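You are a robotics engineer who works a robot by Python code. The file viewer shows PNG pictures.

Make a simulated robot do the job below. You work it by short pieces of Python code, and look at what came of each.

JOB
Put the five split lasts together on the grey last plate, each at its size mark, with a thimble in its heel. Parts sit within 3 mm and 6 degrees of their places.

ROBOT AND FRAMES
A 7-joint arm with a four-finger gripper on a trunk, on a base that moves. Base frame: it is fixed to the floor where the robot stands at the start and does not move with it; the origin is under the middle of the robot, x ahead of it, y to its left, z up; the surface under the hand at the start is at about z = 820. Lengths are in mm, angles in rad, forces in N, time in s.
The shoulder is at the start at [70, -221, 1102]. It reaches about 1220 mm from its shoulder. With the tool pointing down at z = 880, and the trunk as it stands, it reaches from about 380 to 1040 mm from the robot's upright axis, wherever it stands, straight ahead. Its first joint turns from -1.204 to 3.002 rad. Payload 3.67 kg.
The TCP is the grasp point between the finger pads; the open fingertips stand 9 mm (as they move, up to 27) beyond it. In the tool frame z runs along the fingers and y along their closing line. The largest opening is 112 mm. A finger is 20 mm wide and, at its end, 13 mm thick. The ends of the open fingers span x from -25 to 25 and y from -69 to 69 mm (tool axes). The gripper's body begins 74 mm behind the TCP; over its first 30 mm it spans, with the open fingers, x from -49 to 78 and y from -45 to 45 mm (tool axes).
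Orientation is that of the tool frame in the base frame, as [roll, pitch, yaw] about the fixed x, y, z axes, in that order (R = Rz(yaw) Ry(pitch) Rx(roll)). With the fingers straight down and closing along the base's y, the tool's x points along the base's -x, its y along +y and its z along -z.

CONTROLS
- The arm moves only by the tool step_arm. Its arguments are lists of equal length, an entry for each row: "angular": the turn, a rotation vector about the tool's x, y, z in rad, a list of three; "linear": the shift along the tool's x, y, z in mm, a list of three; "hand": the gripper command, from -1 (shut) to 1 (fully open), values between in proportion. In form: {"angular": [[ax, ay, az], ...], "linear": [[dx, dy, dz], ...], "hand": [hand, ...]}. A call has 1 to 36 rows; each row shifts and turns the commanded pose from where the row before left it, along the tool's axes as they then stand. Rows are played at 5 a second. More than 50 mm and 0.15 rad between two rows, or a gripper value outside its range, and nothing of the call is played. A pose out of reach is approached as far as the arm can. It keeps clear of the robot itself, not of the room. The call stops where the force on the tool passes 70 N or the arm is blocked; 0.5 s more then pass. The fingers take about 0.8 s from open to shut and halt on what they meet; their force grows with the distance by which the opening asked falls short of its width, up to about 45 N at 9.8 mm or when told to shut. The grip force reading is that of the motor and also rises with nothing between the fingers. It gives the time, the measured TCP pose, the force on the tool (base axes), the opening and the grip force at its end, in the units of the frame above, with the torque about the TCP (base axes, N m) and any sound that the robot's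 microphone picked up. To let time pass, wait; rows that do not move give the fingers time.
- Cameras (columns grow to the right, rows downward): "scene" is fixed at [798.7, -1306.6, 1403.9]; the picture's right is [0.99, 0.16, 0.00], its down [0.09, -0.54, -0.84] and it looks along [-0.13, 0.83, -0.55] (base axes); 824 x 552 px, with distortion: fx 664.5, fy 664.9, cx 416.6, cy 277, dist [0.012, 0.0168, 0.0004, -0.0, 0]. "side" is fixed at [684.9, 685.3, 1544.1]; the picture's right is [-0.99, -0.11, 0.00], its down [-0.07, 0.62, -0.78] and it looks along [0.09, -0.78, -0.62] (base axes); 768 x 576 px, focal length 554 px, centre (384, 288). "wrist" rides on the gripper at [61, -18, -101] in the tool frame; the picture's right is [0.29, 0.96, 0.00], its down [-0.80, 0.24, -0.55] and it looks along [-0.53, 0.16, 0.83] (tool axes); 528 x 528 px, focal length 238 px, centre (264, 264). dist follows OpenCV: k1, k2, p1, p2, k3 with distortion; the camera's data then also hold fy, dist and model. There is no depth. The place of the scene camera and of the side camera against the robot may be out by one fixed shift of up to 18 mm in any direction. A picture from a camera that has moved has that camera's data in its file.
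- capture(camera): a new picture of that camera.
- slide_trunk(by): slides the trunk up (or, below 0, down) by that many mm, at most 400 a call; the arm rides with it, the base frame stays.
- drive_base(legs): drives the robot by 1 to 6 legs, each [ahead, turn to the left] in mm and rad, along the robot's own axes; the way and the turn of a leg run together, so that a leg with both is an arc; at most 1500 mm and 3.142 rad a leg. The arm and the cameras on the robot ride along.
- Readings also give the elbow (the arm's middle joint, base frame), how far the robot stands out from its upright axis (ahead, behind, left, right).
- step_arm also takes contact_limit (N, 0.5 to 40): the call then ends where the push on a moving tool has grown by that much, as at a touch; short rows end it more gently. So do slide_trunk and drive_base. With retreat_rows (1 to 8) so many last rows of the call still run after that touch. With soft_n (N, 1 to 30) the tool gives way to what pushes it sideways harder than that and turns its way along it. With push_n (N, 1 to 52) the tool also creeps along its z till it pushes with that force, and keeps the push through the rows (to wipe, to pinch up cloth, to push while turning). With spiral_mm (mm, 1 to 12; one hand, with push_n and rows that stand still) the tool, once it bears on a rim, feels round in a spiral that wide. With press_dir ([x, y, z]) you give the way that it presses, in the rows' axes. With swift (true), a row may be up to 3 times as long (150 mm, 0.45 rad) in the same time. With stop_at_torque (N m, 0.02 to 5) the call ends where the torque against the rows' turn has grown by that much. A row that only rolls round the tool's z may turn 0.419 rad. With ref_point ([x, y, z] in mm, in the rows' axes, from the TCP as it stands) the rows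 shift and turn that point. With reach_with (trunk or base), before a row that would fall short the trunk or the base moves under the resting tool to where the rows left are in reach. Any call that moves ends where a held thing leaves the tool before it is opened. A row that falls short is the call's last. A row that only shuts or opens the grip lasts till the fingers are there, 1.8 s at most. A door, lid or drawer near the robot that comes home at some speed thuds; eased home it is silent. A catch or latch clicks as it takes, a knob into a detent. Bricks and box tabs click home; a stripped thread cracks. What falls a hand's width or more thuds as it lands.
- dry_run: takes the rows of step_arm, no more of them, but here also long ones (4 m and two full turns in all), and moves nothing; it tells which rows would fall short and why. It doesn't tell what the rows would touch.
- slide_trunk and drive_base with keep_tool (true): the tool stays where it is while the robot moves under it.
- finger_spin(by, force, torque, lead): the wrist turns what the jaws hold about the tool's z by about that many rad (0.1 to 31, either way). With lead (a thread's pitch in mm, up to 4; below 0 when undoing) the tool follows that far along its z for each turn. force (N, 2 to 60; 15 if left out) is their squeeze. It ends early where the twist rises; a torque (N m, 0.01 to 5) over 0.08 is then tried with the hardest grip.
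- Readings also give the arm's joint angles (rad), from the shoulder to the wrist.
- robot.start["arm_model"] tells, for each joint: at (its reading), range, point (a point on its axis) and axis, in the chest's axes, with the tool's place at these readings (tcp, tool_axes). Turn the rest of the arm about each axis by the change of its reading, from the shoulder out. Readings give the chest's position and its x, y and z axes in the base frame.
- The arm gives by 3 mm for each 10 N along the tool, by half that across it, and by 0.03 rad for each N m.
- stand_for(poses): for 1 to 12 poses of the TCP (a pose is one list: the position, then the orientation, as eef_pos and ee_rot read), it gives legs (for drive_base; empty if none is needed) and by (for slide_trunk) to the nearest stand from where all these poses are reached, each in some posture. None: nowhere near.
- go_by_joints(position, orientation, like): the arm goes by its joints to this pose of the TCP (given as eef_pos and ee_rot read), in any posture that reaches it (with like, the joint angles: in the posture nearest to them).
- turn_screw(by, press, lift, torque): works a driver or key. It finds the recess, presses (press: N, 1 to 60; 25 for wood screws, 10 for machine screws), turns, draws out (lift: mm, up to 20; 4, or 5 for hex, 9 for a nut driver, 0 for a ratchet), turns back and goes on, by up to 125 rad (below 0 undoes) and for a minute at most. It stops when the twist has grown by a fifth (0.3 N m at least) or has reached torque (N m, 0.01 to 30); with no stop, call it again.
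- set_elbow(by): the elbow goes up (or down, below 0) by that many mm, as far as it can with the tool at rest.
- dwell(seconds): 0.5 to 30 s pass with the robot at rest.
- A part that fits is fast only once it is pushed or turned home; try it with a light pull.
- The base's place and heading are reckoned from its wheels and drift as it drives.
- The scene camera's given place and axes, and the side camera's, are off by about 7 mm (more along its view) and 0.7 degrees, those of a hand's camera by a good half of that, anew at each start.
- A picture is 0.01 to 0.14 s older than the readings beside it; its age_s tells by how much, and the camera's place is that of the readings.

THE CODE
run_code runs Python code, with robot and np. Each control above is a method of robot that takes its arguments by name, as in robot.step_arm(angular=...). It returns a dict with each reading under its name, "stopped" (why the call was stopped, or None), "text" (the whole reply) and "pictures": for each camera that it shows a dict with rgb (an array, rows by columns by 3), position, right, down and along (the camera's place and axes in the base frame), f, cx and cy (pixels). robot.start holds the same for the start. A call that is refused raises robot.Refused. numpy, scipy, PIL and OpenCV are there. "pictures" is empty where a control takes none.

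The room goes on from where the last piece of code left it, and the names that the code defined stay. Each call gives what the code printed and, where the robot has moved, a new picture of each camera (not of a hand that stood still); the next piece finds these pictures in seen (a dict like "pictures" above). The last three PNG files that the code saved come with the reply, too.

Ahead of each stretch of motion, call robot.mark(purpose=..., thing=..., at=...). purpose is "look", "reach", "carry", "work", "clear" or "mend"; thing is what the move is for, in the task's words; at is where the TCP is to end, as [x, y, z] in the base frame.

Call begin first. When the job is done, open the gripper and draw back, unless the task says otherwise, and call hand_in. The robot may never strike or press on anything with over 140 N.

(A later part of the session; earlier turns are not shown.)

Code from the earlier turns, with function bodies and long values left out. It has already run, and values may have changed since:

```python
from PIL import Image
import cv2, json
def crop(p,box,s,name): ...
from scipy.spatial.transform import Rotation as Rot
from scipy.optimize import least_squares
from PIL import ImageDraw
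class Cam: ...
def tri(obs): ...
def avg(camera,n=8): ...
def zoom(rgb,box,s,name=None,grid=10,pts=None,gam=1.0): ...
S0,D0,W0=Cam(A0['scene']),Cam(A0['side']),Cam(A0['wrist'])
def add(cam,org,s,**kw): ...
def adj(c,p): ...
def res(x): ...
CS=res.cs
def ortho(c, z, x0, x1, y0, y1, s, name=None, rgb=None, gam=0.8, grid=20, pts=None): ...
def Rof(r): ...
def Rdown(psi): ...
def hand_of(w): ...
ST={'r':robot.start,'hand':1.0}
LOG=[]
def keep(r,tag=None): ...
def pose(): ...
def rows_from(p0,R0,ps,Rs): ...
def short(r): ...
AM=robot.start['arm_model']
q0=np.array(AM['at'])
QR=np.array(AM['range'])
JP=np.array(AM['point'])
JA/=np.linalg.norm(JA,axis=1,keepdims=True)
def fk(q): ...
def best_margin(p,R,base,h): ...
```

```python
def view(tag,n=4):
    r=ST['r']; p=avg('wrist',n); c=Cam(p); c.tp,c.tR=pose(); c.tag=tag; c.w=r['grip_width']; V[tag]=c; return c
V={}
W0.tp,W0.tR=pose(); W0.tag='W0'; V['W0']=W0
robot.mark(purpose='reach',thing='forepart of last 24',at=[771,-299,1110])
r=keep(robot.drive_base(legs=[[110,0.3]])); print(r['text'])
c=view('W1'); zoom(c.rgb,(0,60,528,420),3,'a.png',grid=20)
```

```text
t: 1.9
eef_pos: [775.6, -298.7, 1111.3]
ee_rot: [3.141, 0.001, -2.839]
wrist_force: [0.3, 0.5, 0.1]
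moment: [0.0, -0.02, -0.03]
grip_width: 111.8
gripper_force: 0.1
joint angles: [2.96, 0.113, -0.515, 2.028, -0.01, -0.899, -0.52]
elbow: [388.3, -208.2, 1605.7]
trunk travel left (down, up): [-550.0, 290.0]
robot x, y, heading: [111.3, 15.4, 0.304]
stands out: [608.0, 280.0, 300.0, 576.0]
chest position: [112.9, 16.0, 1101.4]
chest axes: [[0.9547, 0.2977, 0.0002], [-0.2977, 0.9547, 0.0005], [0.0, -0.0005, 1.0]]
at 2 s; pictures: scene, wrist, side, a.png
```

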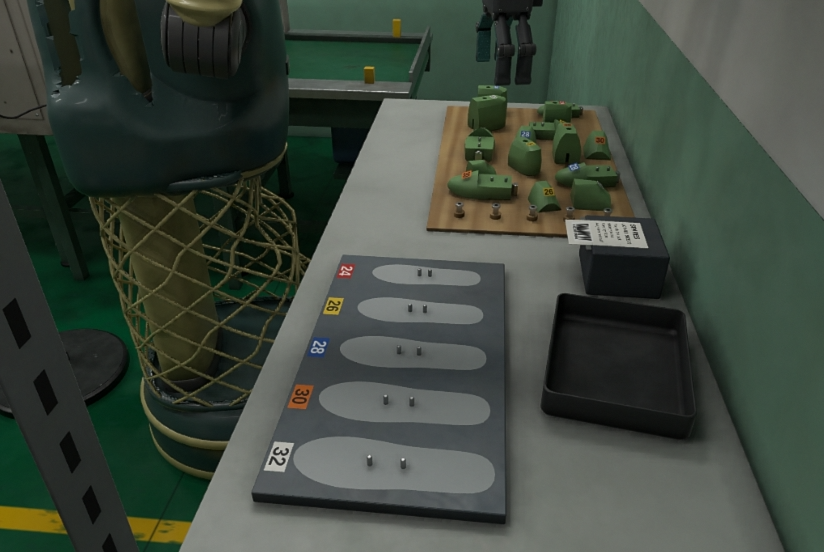

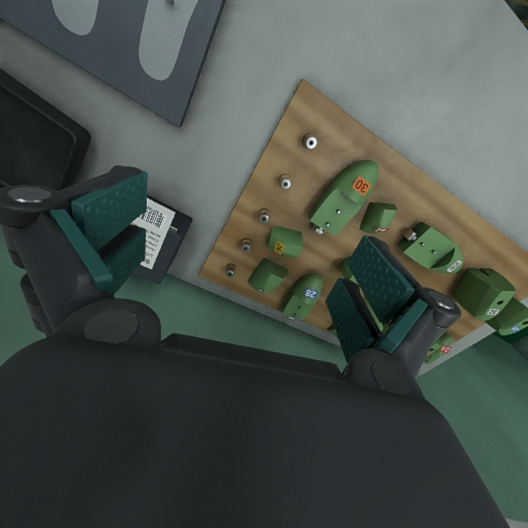

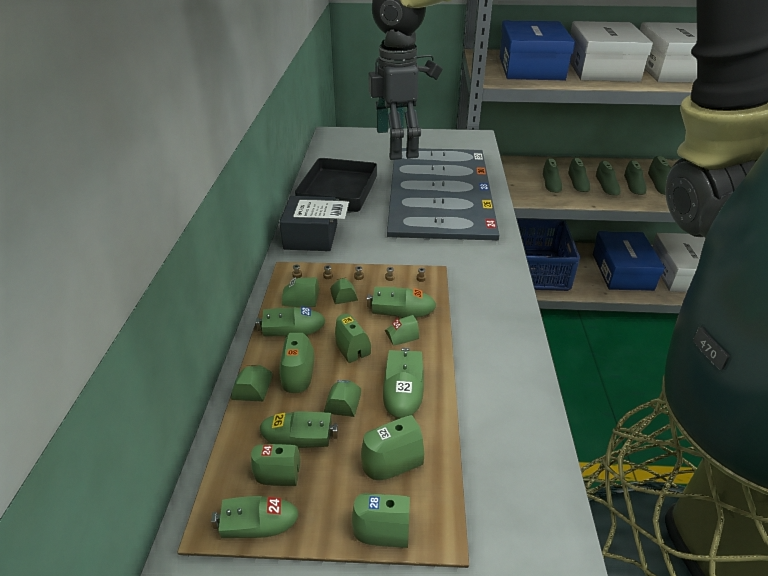

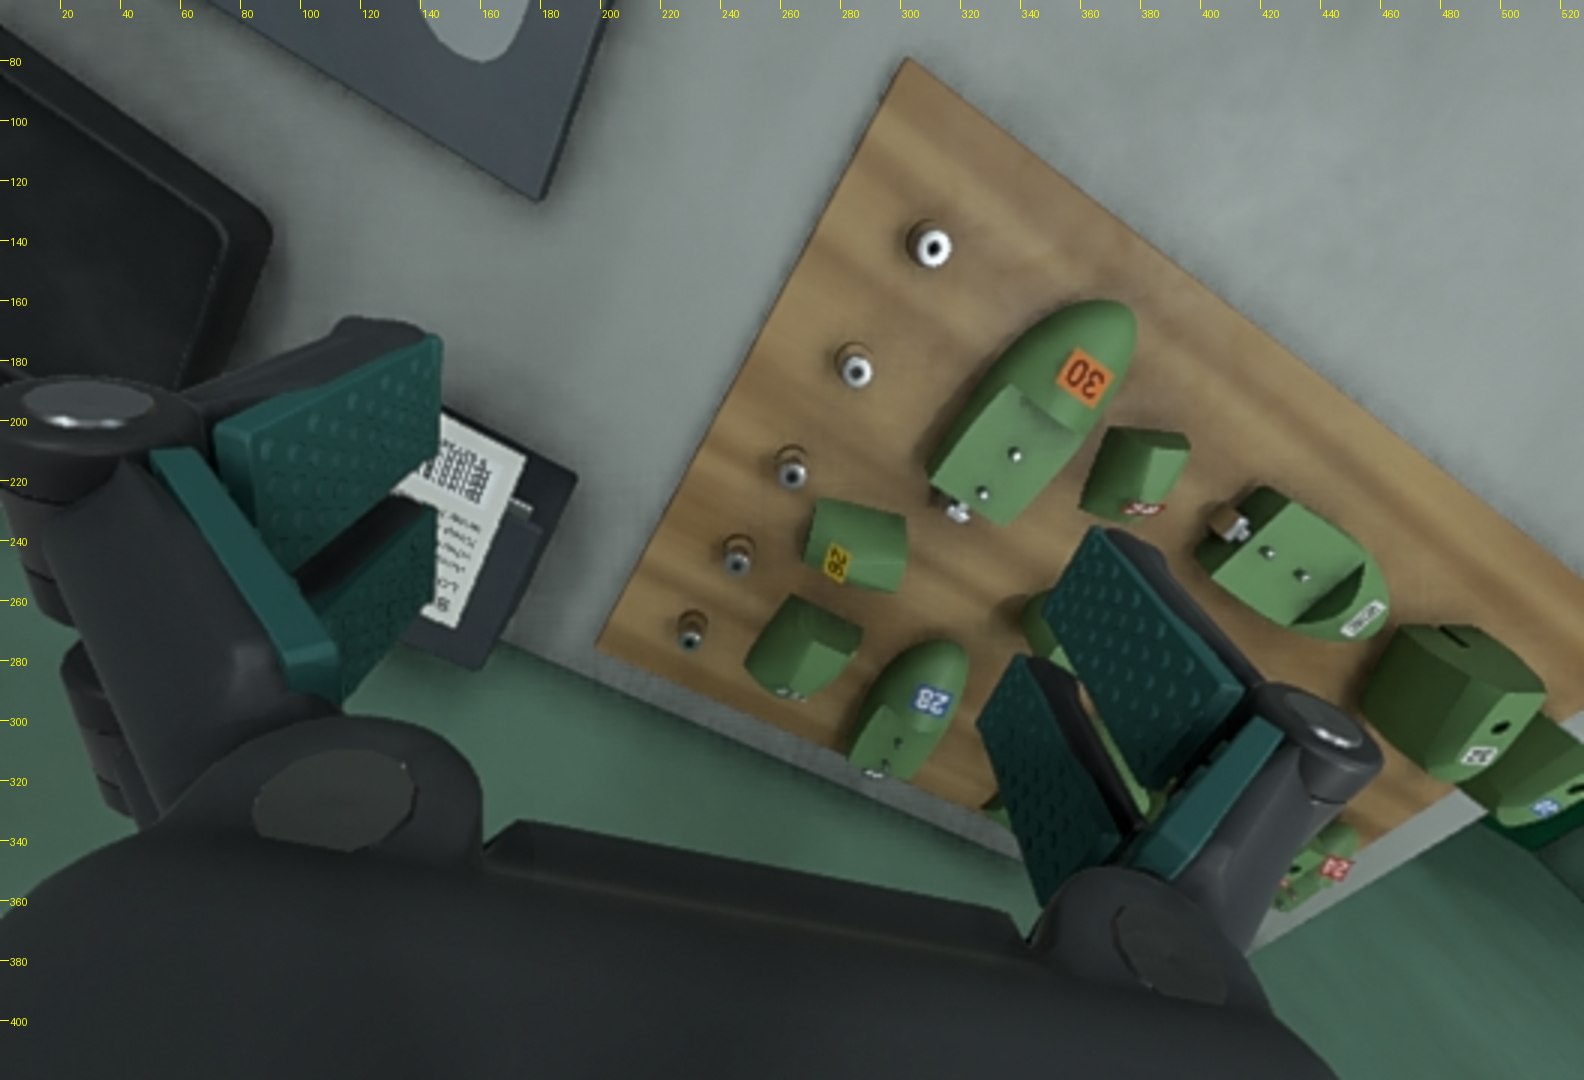

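```python
def psi_of(R,ref=None):
    a=np.arctan2(R[1,0],R[0,0])
    if ref is not None: a=ref+(a-ref+np.pi)%(2*np.pi)-np.pi
    return a
ST['psi']=np.pi+0.3
def plan(wps,vmax=46,wmax=0.14,blend=40,ease=2.0,start=None):
    # wps: (x,y,z,psi,width[,blend]); None = interpolate along the way
    p0,R0=pose() if start is None else start; ps0=psi_of(R0,ST['psi'])
    K=[[*p0,ps0,(ST['hand']+1)*56]]+[[np.nan if v is None else v for v in w[:5]] for w in wps]; K=np.array(K,float)
    B=[0]+[(w[5] if len(w)>5 else blend) for w in wps]
    L=np.r_[0,np.cumsum(np.linalg.norm(np.diff(K[:,:3],axis=0),axis=1)+1e-6)]
    for j in (3,4):
        ok=~np.isnan(K[:,j]); K[:,j]=np.interp(L,L[ok],K[ok,j])
    pts=[K[0]]
    for i in range(1,len(K)-1):
        la,lb=L[i]-L[i-1],L[i+1]-L[i]; a=K[i]+(K[i-1]-K[i])*min(B[i]/la,0.5 if i>1 else 0.9); b=K[i]+(K[i+1]-K[i])*min(B[i]/lb,0.5 if i<len(K)-2 else 0.9)
        for t in np.linspace(0,1,12): pts.append((1-t)**2*a+2*t*(1-t)*K[i]+t*t*b)
    pts.append(K[-1]); pts=np.array(pts); d=np.diff(pts,axis=0)
    s=np.r_[0,np.cumsum(np.maximum.reduce([np.linalg.norm(d[:,:3],axis=1)/vmax,np.abs(d[:,3])/wmax,np.abs(d[:,4])/28])+1e-9)]
    for n in range(1,80):
        k=np.arange(n)+.5; v=np.minimum(1,np.minimum(k,n-k)/ease)
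        if v.sum()>=s[-1]: break
    u=np.cumsum(v)/v.sum()*s[-1]; Q=np.array([np.interp(u,s,pts[:,j]) for j in range(5)]).T
    E=Rot.from_matrix(R0@Rdown(ps0).T).as_rotvec()
    Rs=[Rot.from_rotvec(E*(1-(i+1)/n)).as_matrix()@Rdown(q[3]) for i,q in enumerate(Q)]
    a,l=rows_from(p0,R0,Q[:,:3],Rs); return a,l,[hand_of(w) for w in Q[:,4]],Q
def go(wps,hold=0,dry=False,shut=None,opts={},**kw):
    a,l,h,Q=plan(wps,**kw)
    for _ in range(hold): a.append([0,0,0]); l.append([0,0,0]); h.append(h[-1])
    if shut is not None:
        for _ in range(1): a.append([0,0,0]); l.append([0,0,0]); h.append(shut)
    if len(a)>36: raise Exception('too many rows %d'%len(a))
    t=robot.dry_run(angular=a,linear=l,hand=h)['text']
    if dry or 'every row is in reach' not in t:
        print(len(a),'rows',t); 
        if dry: return Q
        raise Exception('reach')
    r=keep(robot.step_arm(angular=a,linear=l,hand=h,**opts)); ST['hand']=h[-1]; ST['psi']=psi_of(Rof(r),Q[-1,3]); print(len(a),'rows; err',np.array(r['eef_pos'])-Q[-1,:3]); short(r); return r
robot.mark(purpose='reach',thing='forepart of last 24',at=[875,60,985])
r=go([(875,60,985,np.pi+0.2,90)])
c=view('W2'); zoom(c.rgb,(0,0,528,400),3,'a.png',grid=20)
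```

```text
11 rows; err [-0.6  3.  -1.4]
t 4.6 pos [874.4, 63.0, 983.6] psi -168.56 z [-4. -4.] F [0.1, -0.4, 0.6] M [-0.01, -0.01, 0.0] w 89.8 gf 0.0 stop None
    joint angles: [2.569, -0.201, -0.099, 1.792, 0.304, -0.813, -0.086] | joints allow a turn about the tool's z of: [0.175, -4.014]
at 5 s; pictures: scene, wrist, side, a.png
```

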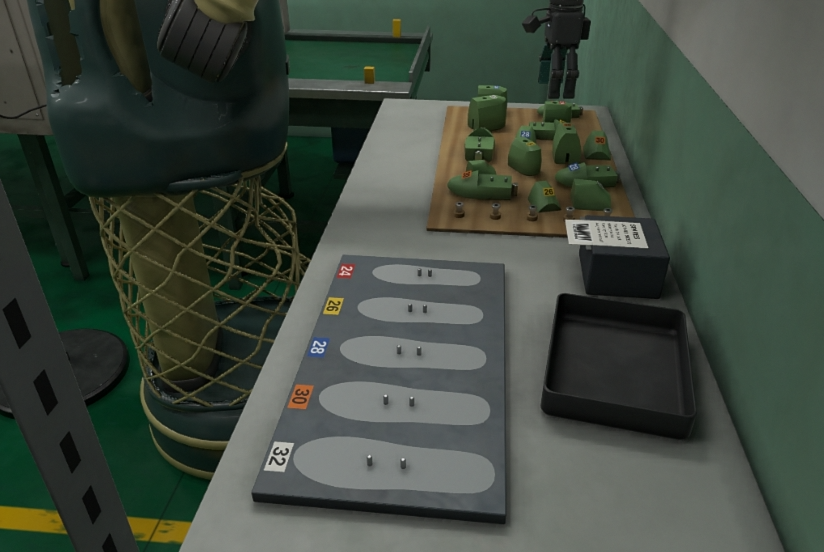

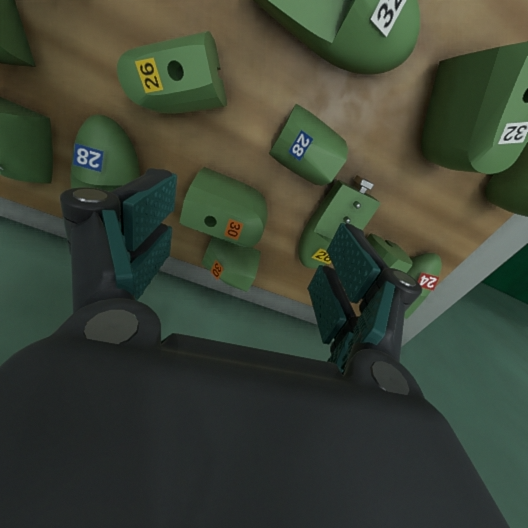

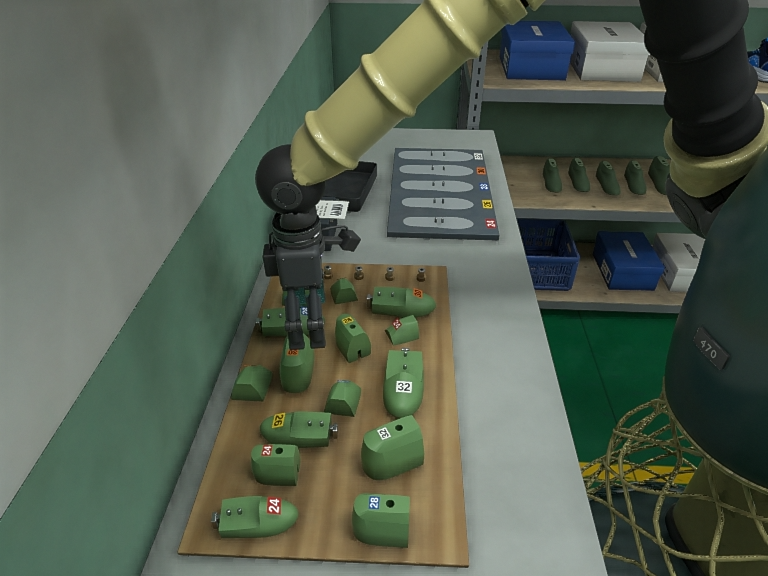

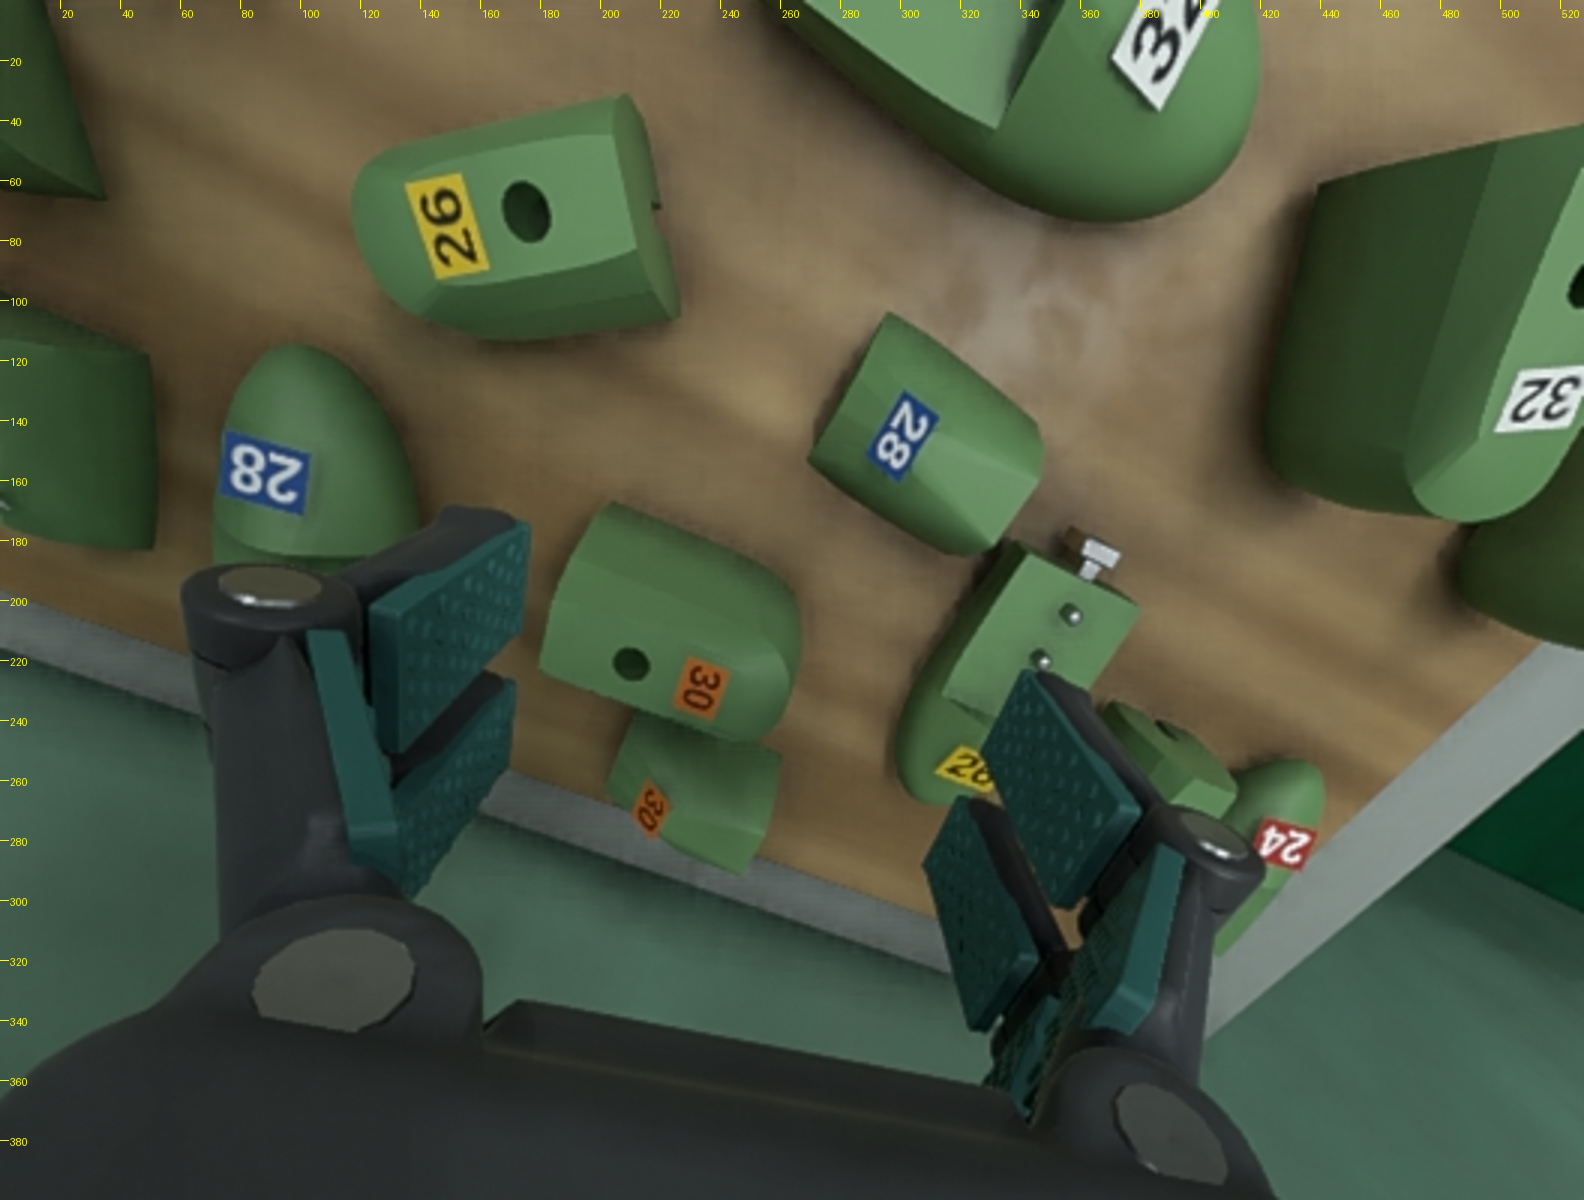

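```python
for k,c in V.items():
    print(k,c.tR.T@(c.pos-c.tp),Rot.from_matrix(c.tR.T@c.R).as_rotvec()*1000)
for a in (0.3,0.6,1.5,2.5,-1.5,-2.8):
    print(a,robot.dry_run(angular=[[0,0,a]],linear=[[0,0,0]],hand=[ST['hand']])['text'])
print(ST['r']['text'])
go([(905,310,925,np.pi+0.14,74)],dry=True);
```

```text
W0 [  61.29  -18.   -100.53] [-505.14 -372.07 1240.6 ]
W1 [ 60.44 -16.35 -99.97] [-503.06 -373.34 1240.01]
W2 [  59.74  -18.18 -101.96] [-502.47 -375.32 1240.92]
0.3 every row is in reach
0.6 every row is in reach
1.5 every row is in reach
2.5 every row is in reach
-1.5 every row is in reach
-2.8 every row is in reach
t: 4.6
eef_pos: [874.4, 63.0, 983.6]
ee_rot: [-3.139, -0.005, -2.942]
wrist_force: [0.1, -0.4, 0.6]
moment: [-0.01, -0.01, 0.0]
grip_width: 89.8
gripper_force: 0.0
joint angles: [2.569, -0.201, -0.099, 1.792, 0.304, -0.813, -0.086]
elbow: [507.6, 14.2, 1512.3]
joints allow a turn about the tool's z of: [0.175, -4.014]
trunk travel left (down, up): [-550.0, 290.0]
robot x, y, heading: [111.0, 15.3, 0.304]
stands out: [806.0, 280.0, 300.0, 301.0]
chest position: [112.9, 16.3, 1101.9]
chest axes: [[0.9547, 0.2976, -0.0002], [-0.2976, 0.9547, 0.0002], [0.0002, -0.0001, 1.0]]
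8 rows every row is in reach
at 5 s; pictures: scene, wrist, side
```

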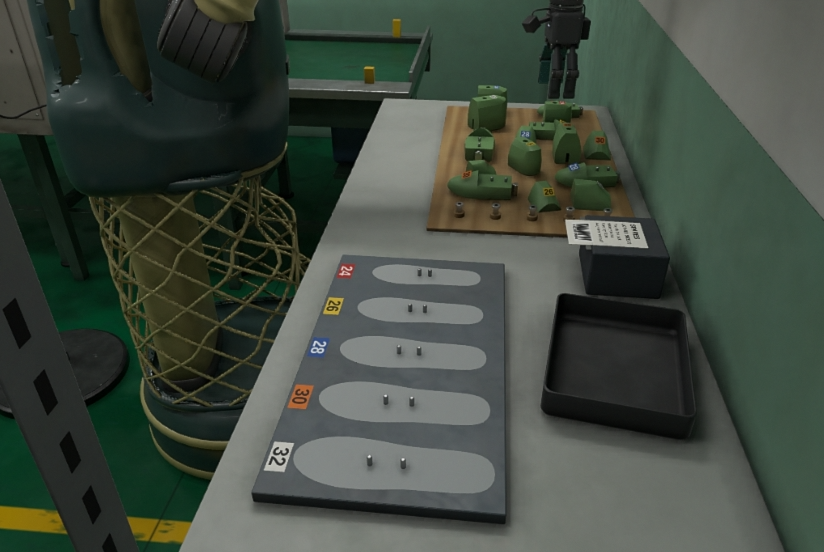

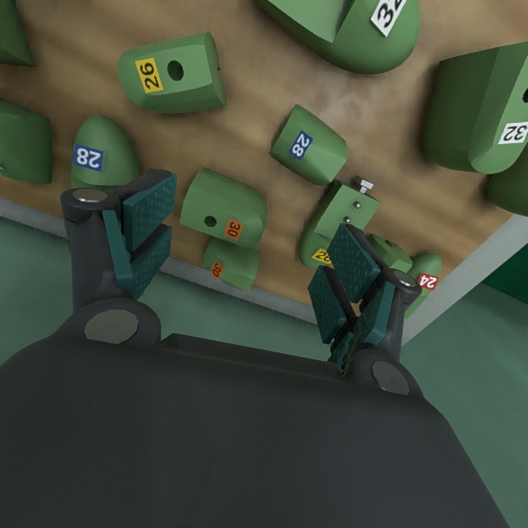

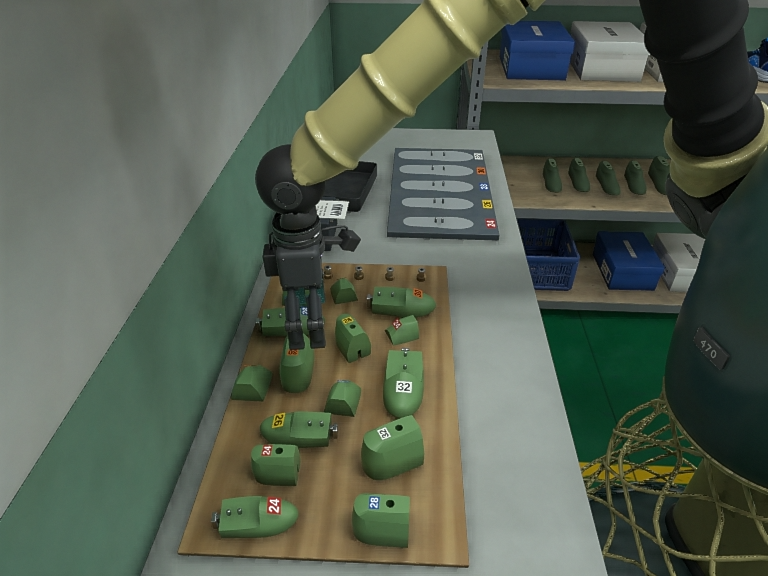

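```python
for r in [robot.start]+LOG:
    if 'wrist' in r['pictures']:
        c=Cam(r['pictures']['wrist']); R=Rof(r); print(R.T@(c.pos-r['eef_pos']),Rot.from_matrix(R.T@c.R).as_rotvec()*1000,c.pos,r['pictures']['wrist']['age_s'])
print(V['W1'].pos,V['W2'].pos, seen['wrist']['position'], robot.capture(camera='wrist')['pictures']['wrist']['position'])
zoom(V['W1'].rgb,(170,70,400,330),6,'a.png',grid=20,gam=0.8)
zoom(V['W2'].rgb,(60,20,290,300),5,'b.png',grid=20,gam=0.8)
zoom(V['W2'].rgb,(260,90,460,300),7,'c.png',grid=20,gam=0.8)
```

```text
[  61.29  -18.   -100.53] [-505.14 -372.07 1240.6 ] [ 479.1 -515.3 1210.8] 0.034
[ 722.7 -332.4 1211.2] [ 819.9   33.7 1085.9] [ 819.9   33.7 1085.9] [ 819.9   33.7 1085.9]
at 5 s; pictures: a.png, b.png, c.png
```

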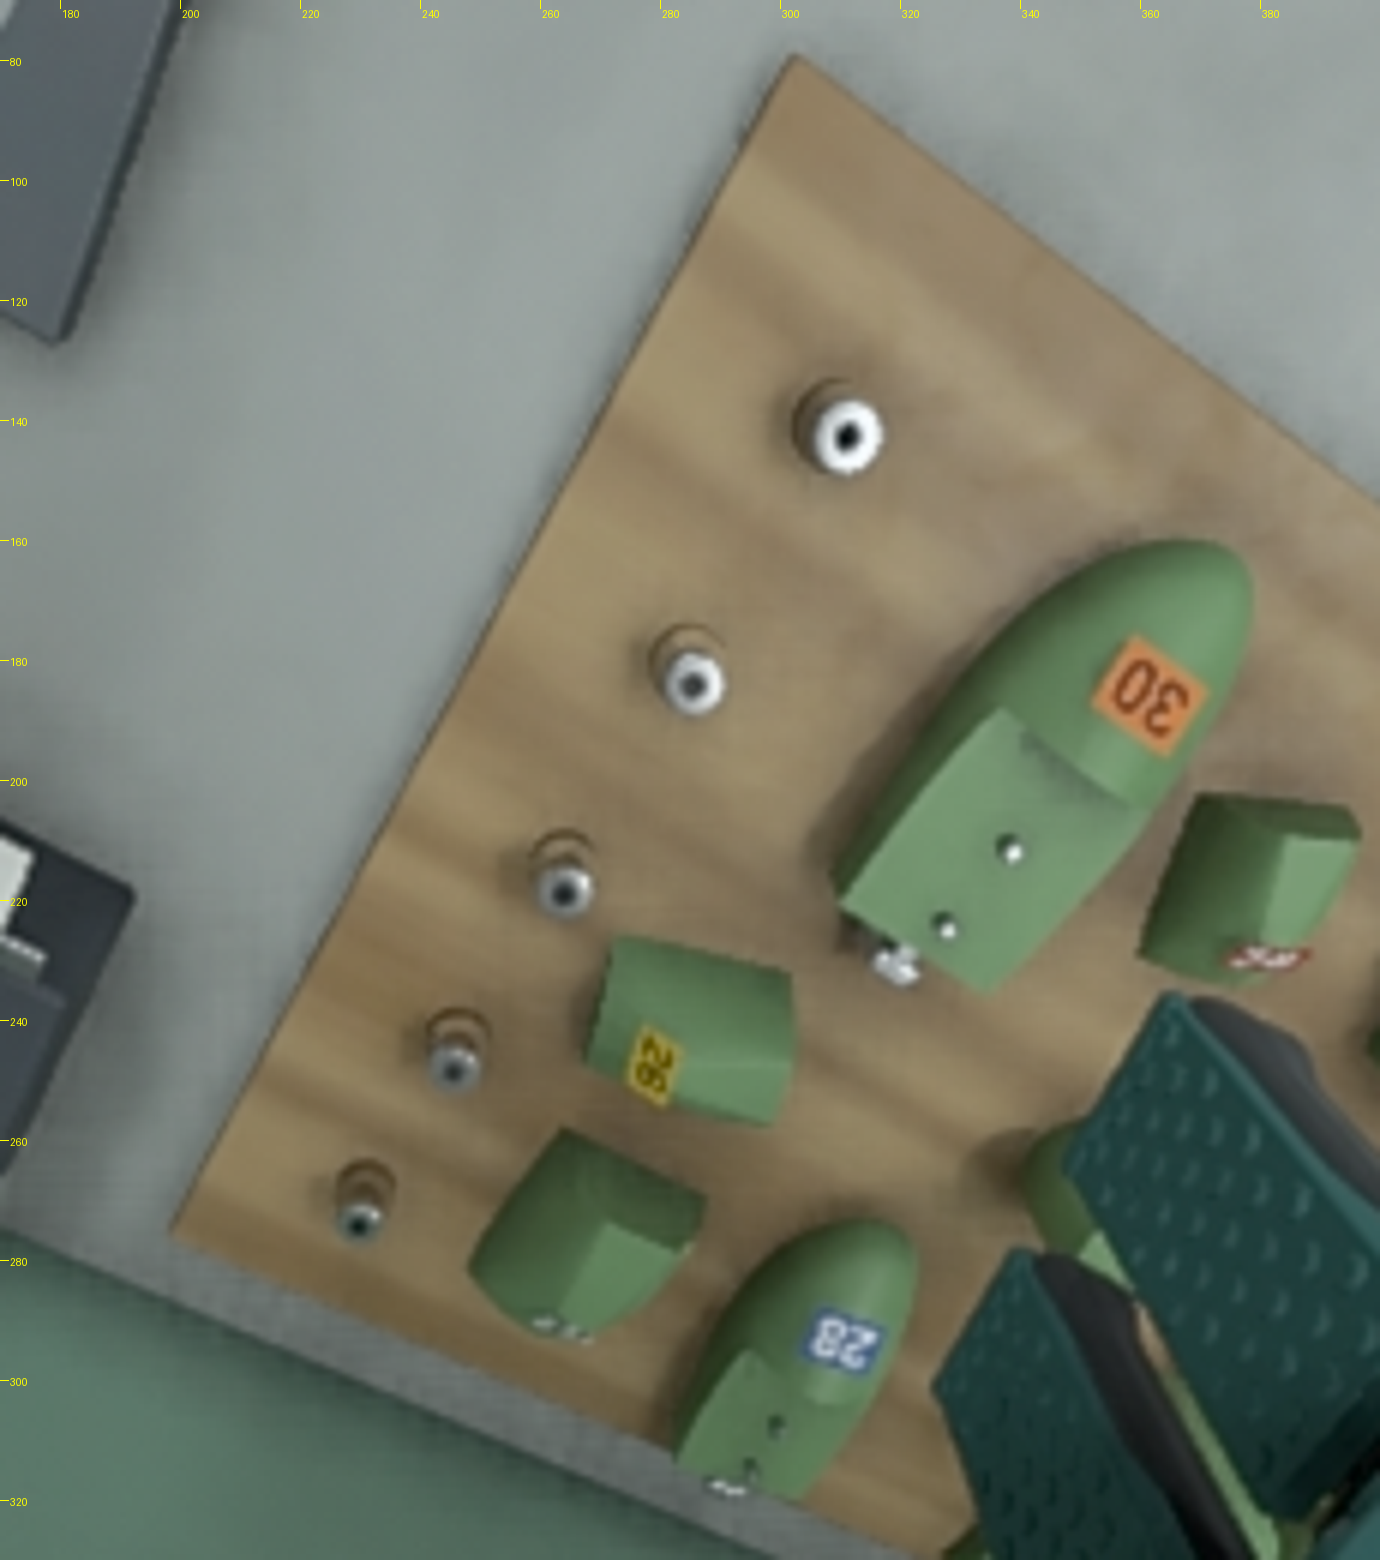

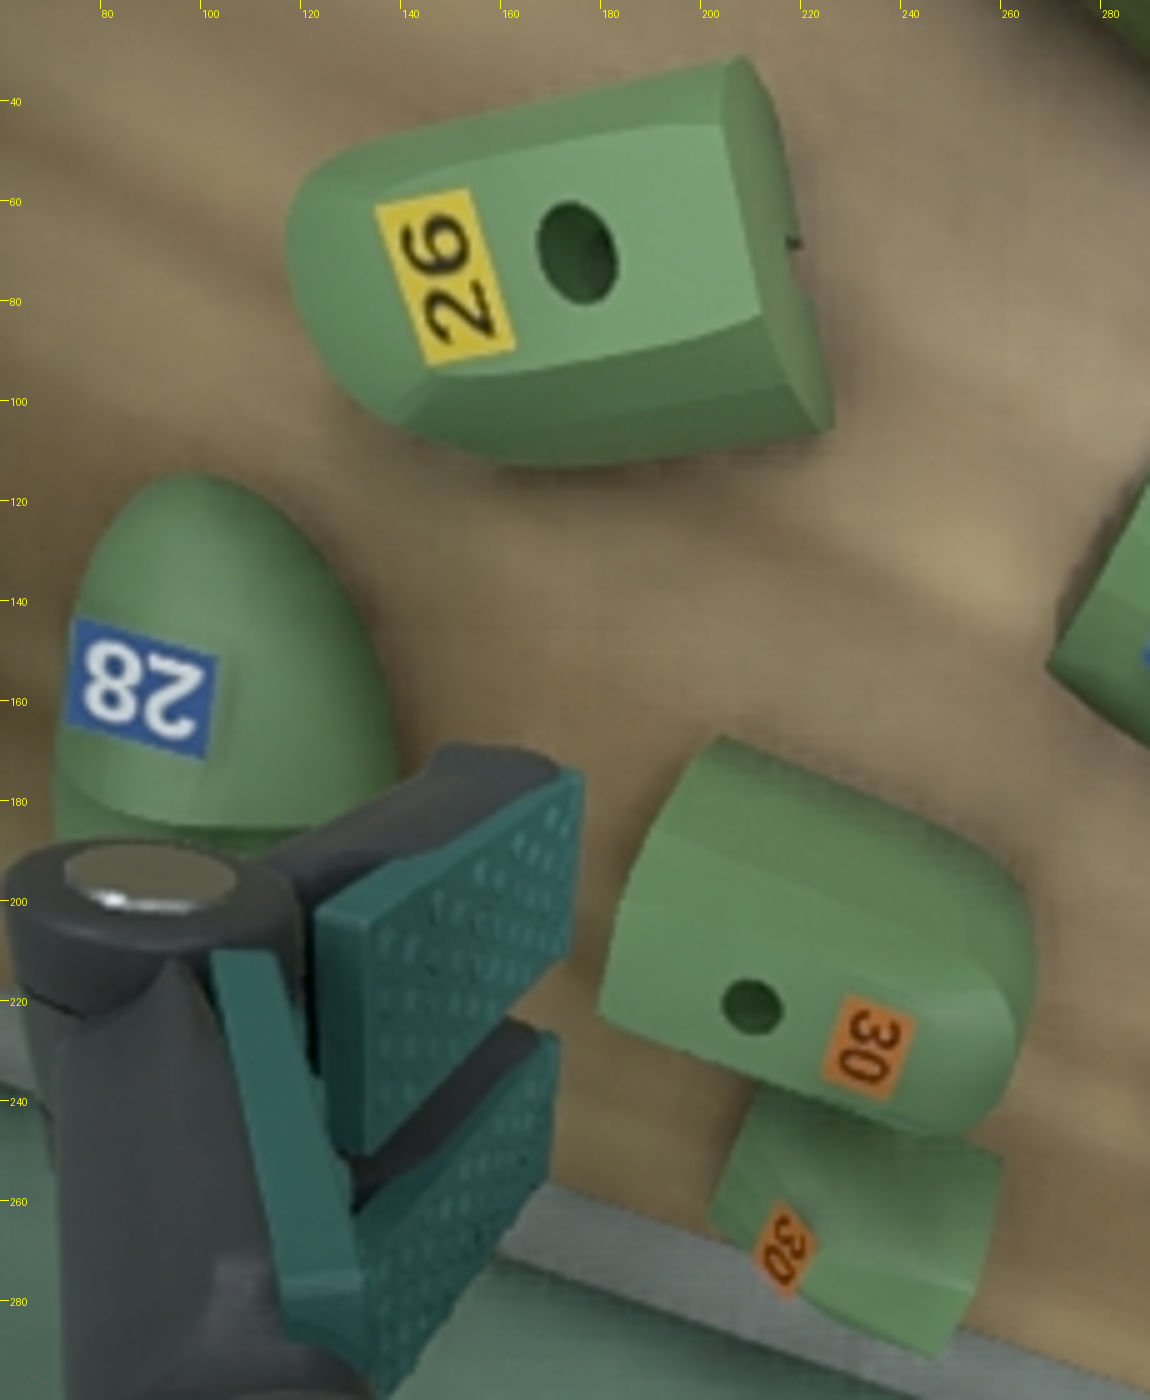

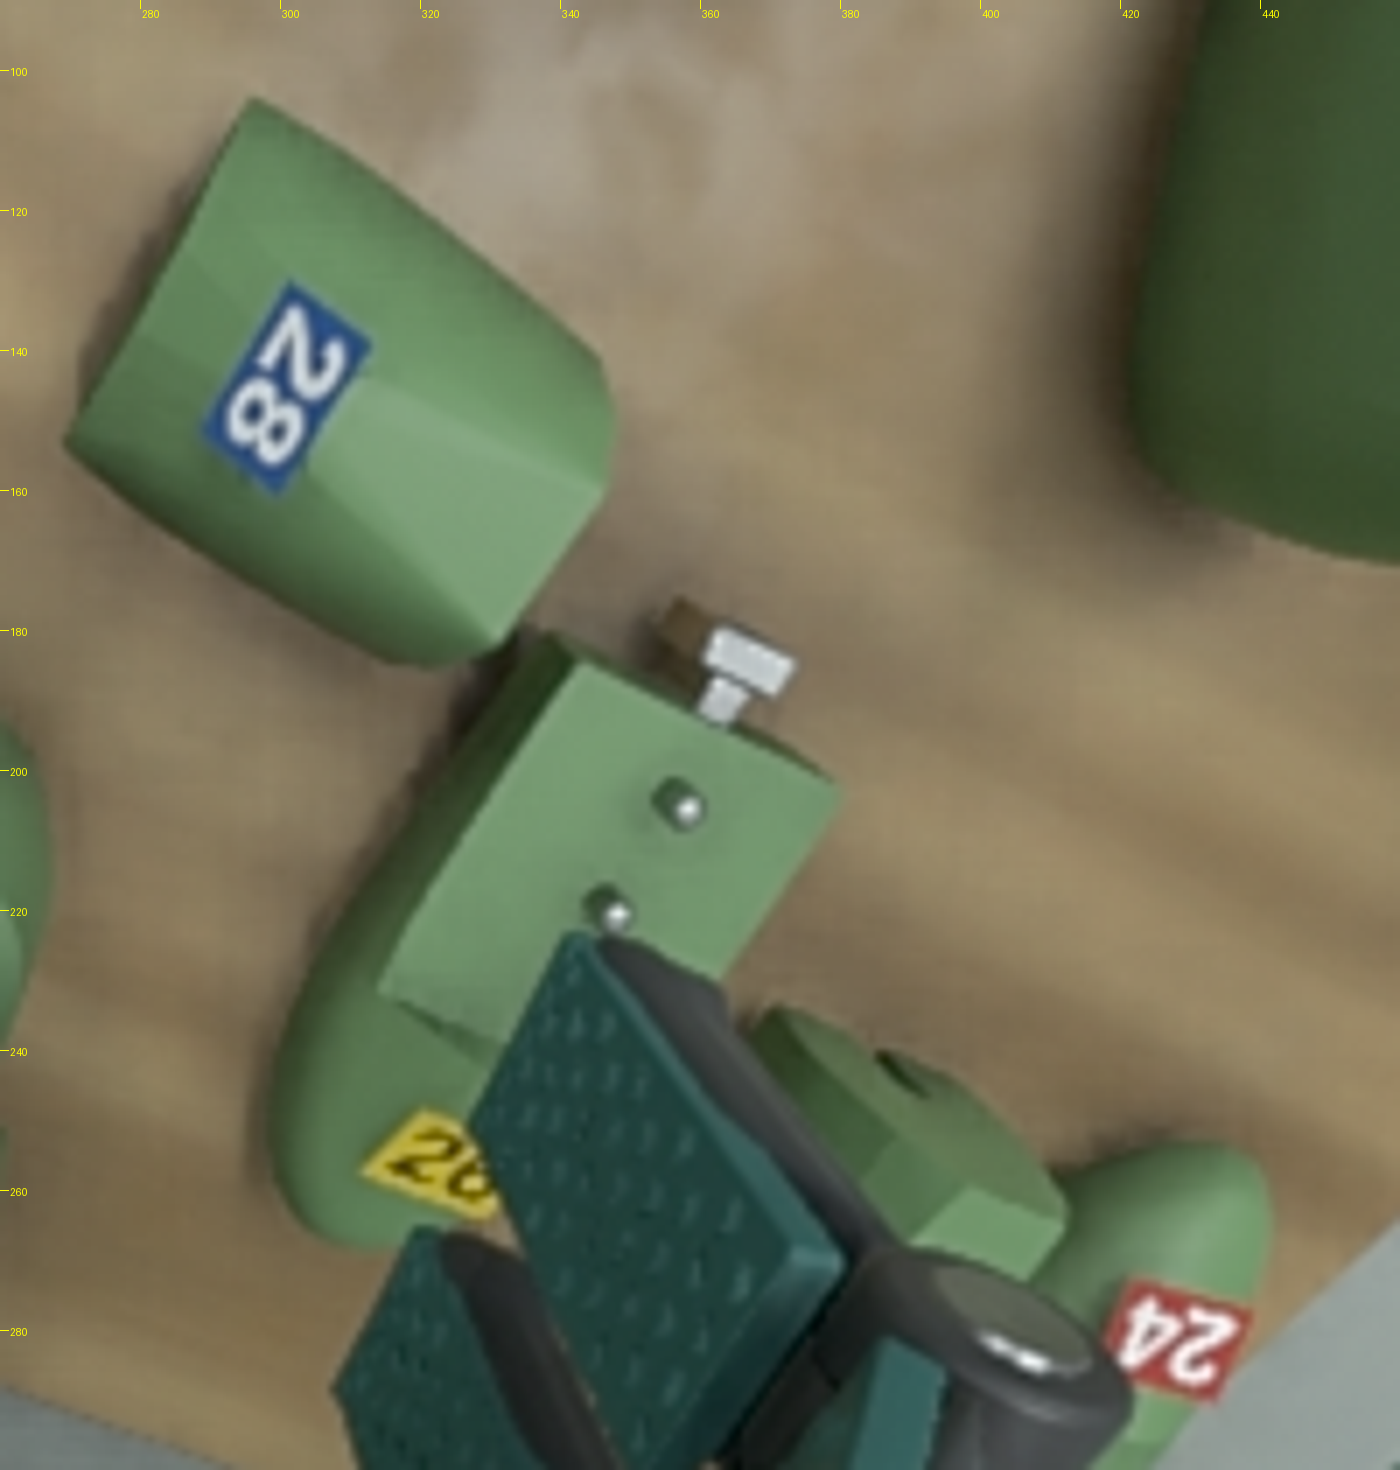

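```python
MT=V['W0'].tR.T@(V['W0'].pos-V['W0'].tp); MR=V['W0'].tR.T@V['W0'].R
def setpose(c): c.tR=c.R@MR.T; c.tp=c.pos-c.tR@MT; return c
for c in V.values(): setpose(c)
def pose():
    c=setpose(Cam(robot.capture(camera='wrist')['pictures']['wrist'])); return c.tp,c.tR
def view(tag,n=4):
    c=setpose(Cam(avg('wrist',n))); c.tag=tag; c.w=ST['r']['grip_width']; V[tag]=c; return c
TC=V['W0'].copy(); TC.pos=MT; TC.R=MR   # camera in the tool frame
def fpts(w,z): return np.array([[x,s*w/2,z] for s in(-1,1) for x in (25,5,-5,-25)])
def side_by_side(ims,name):
    W=Image.new('RGB',(sum(i.width for i in ims),max(i.height for i in ims))); x=0
    for i in ims: W.paste(i,(x,0)); x+=i.width
    W.save(name)
p=TC.proj(fpts(111.8,9))
side_by_side([zoom(V['W1'].rgb,(60,155,170,305),7,pts=p,gam=0.6),zoom(V['W1'].rgb,(315,225,425,375),7,pts=p,gam=0.6)],'a.png')
p=TC.proj(fpts(89.8,18))
side_by_side([zoom(V['W2'].rgb,(90,155,200,305),7,pts=p,gam=0.6),zoom(V['W2'].rgb,(295,210,405,360),7,pts=p,gam=0.6)],'b.png')
```

```text
at 5 s; pictures: a.png, b.png
```

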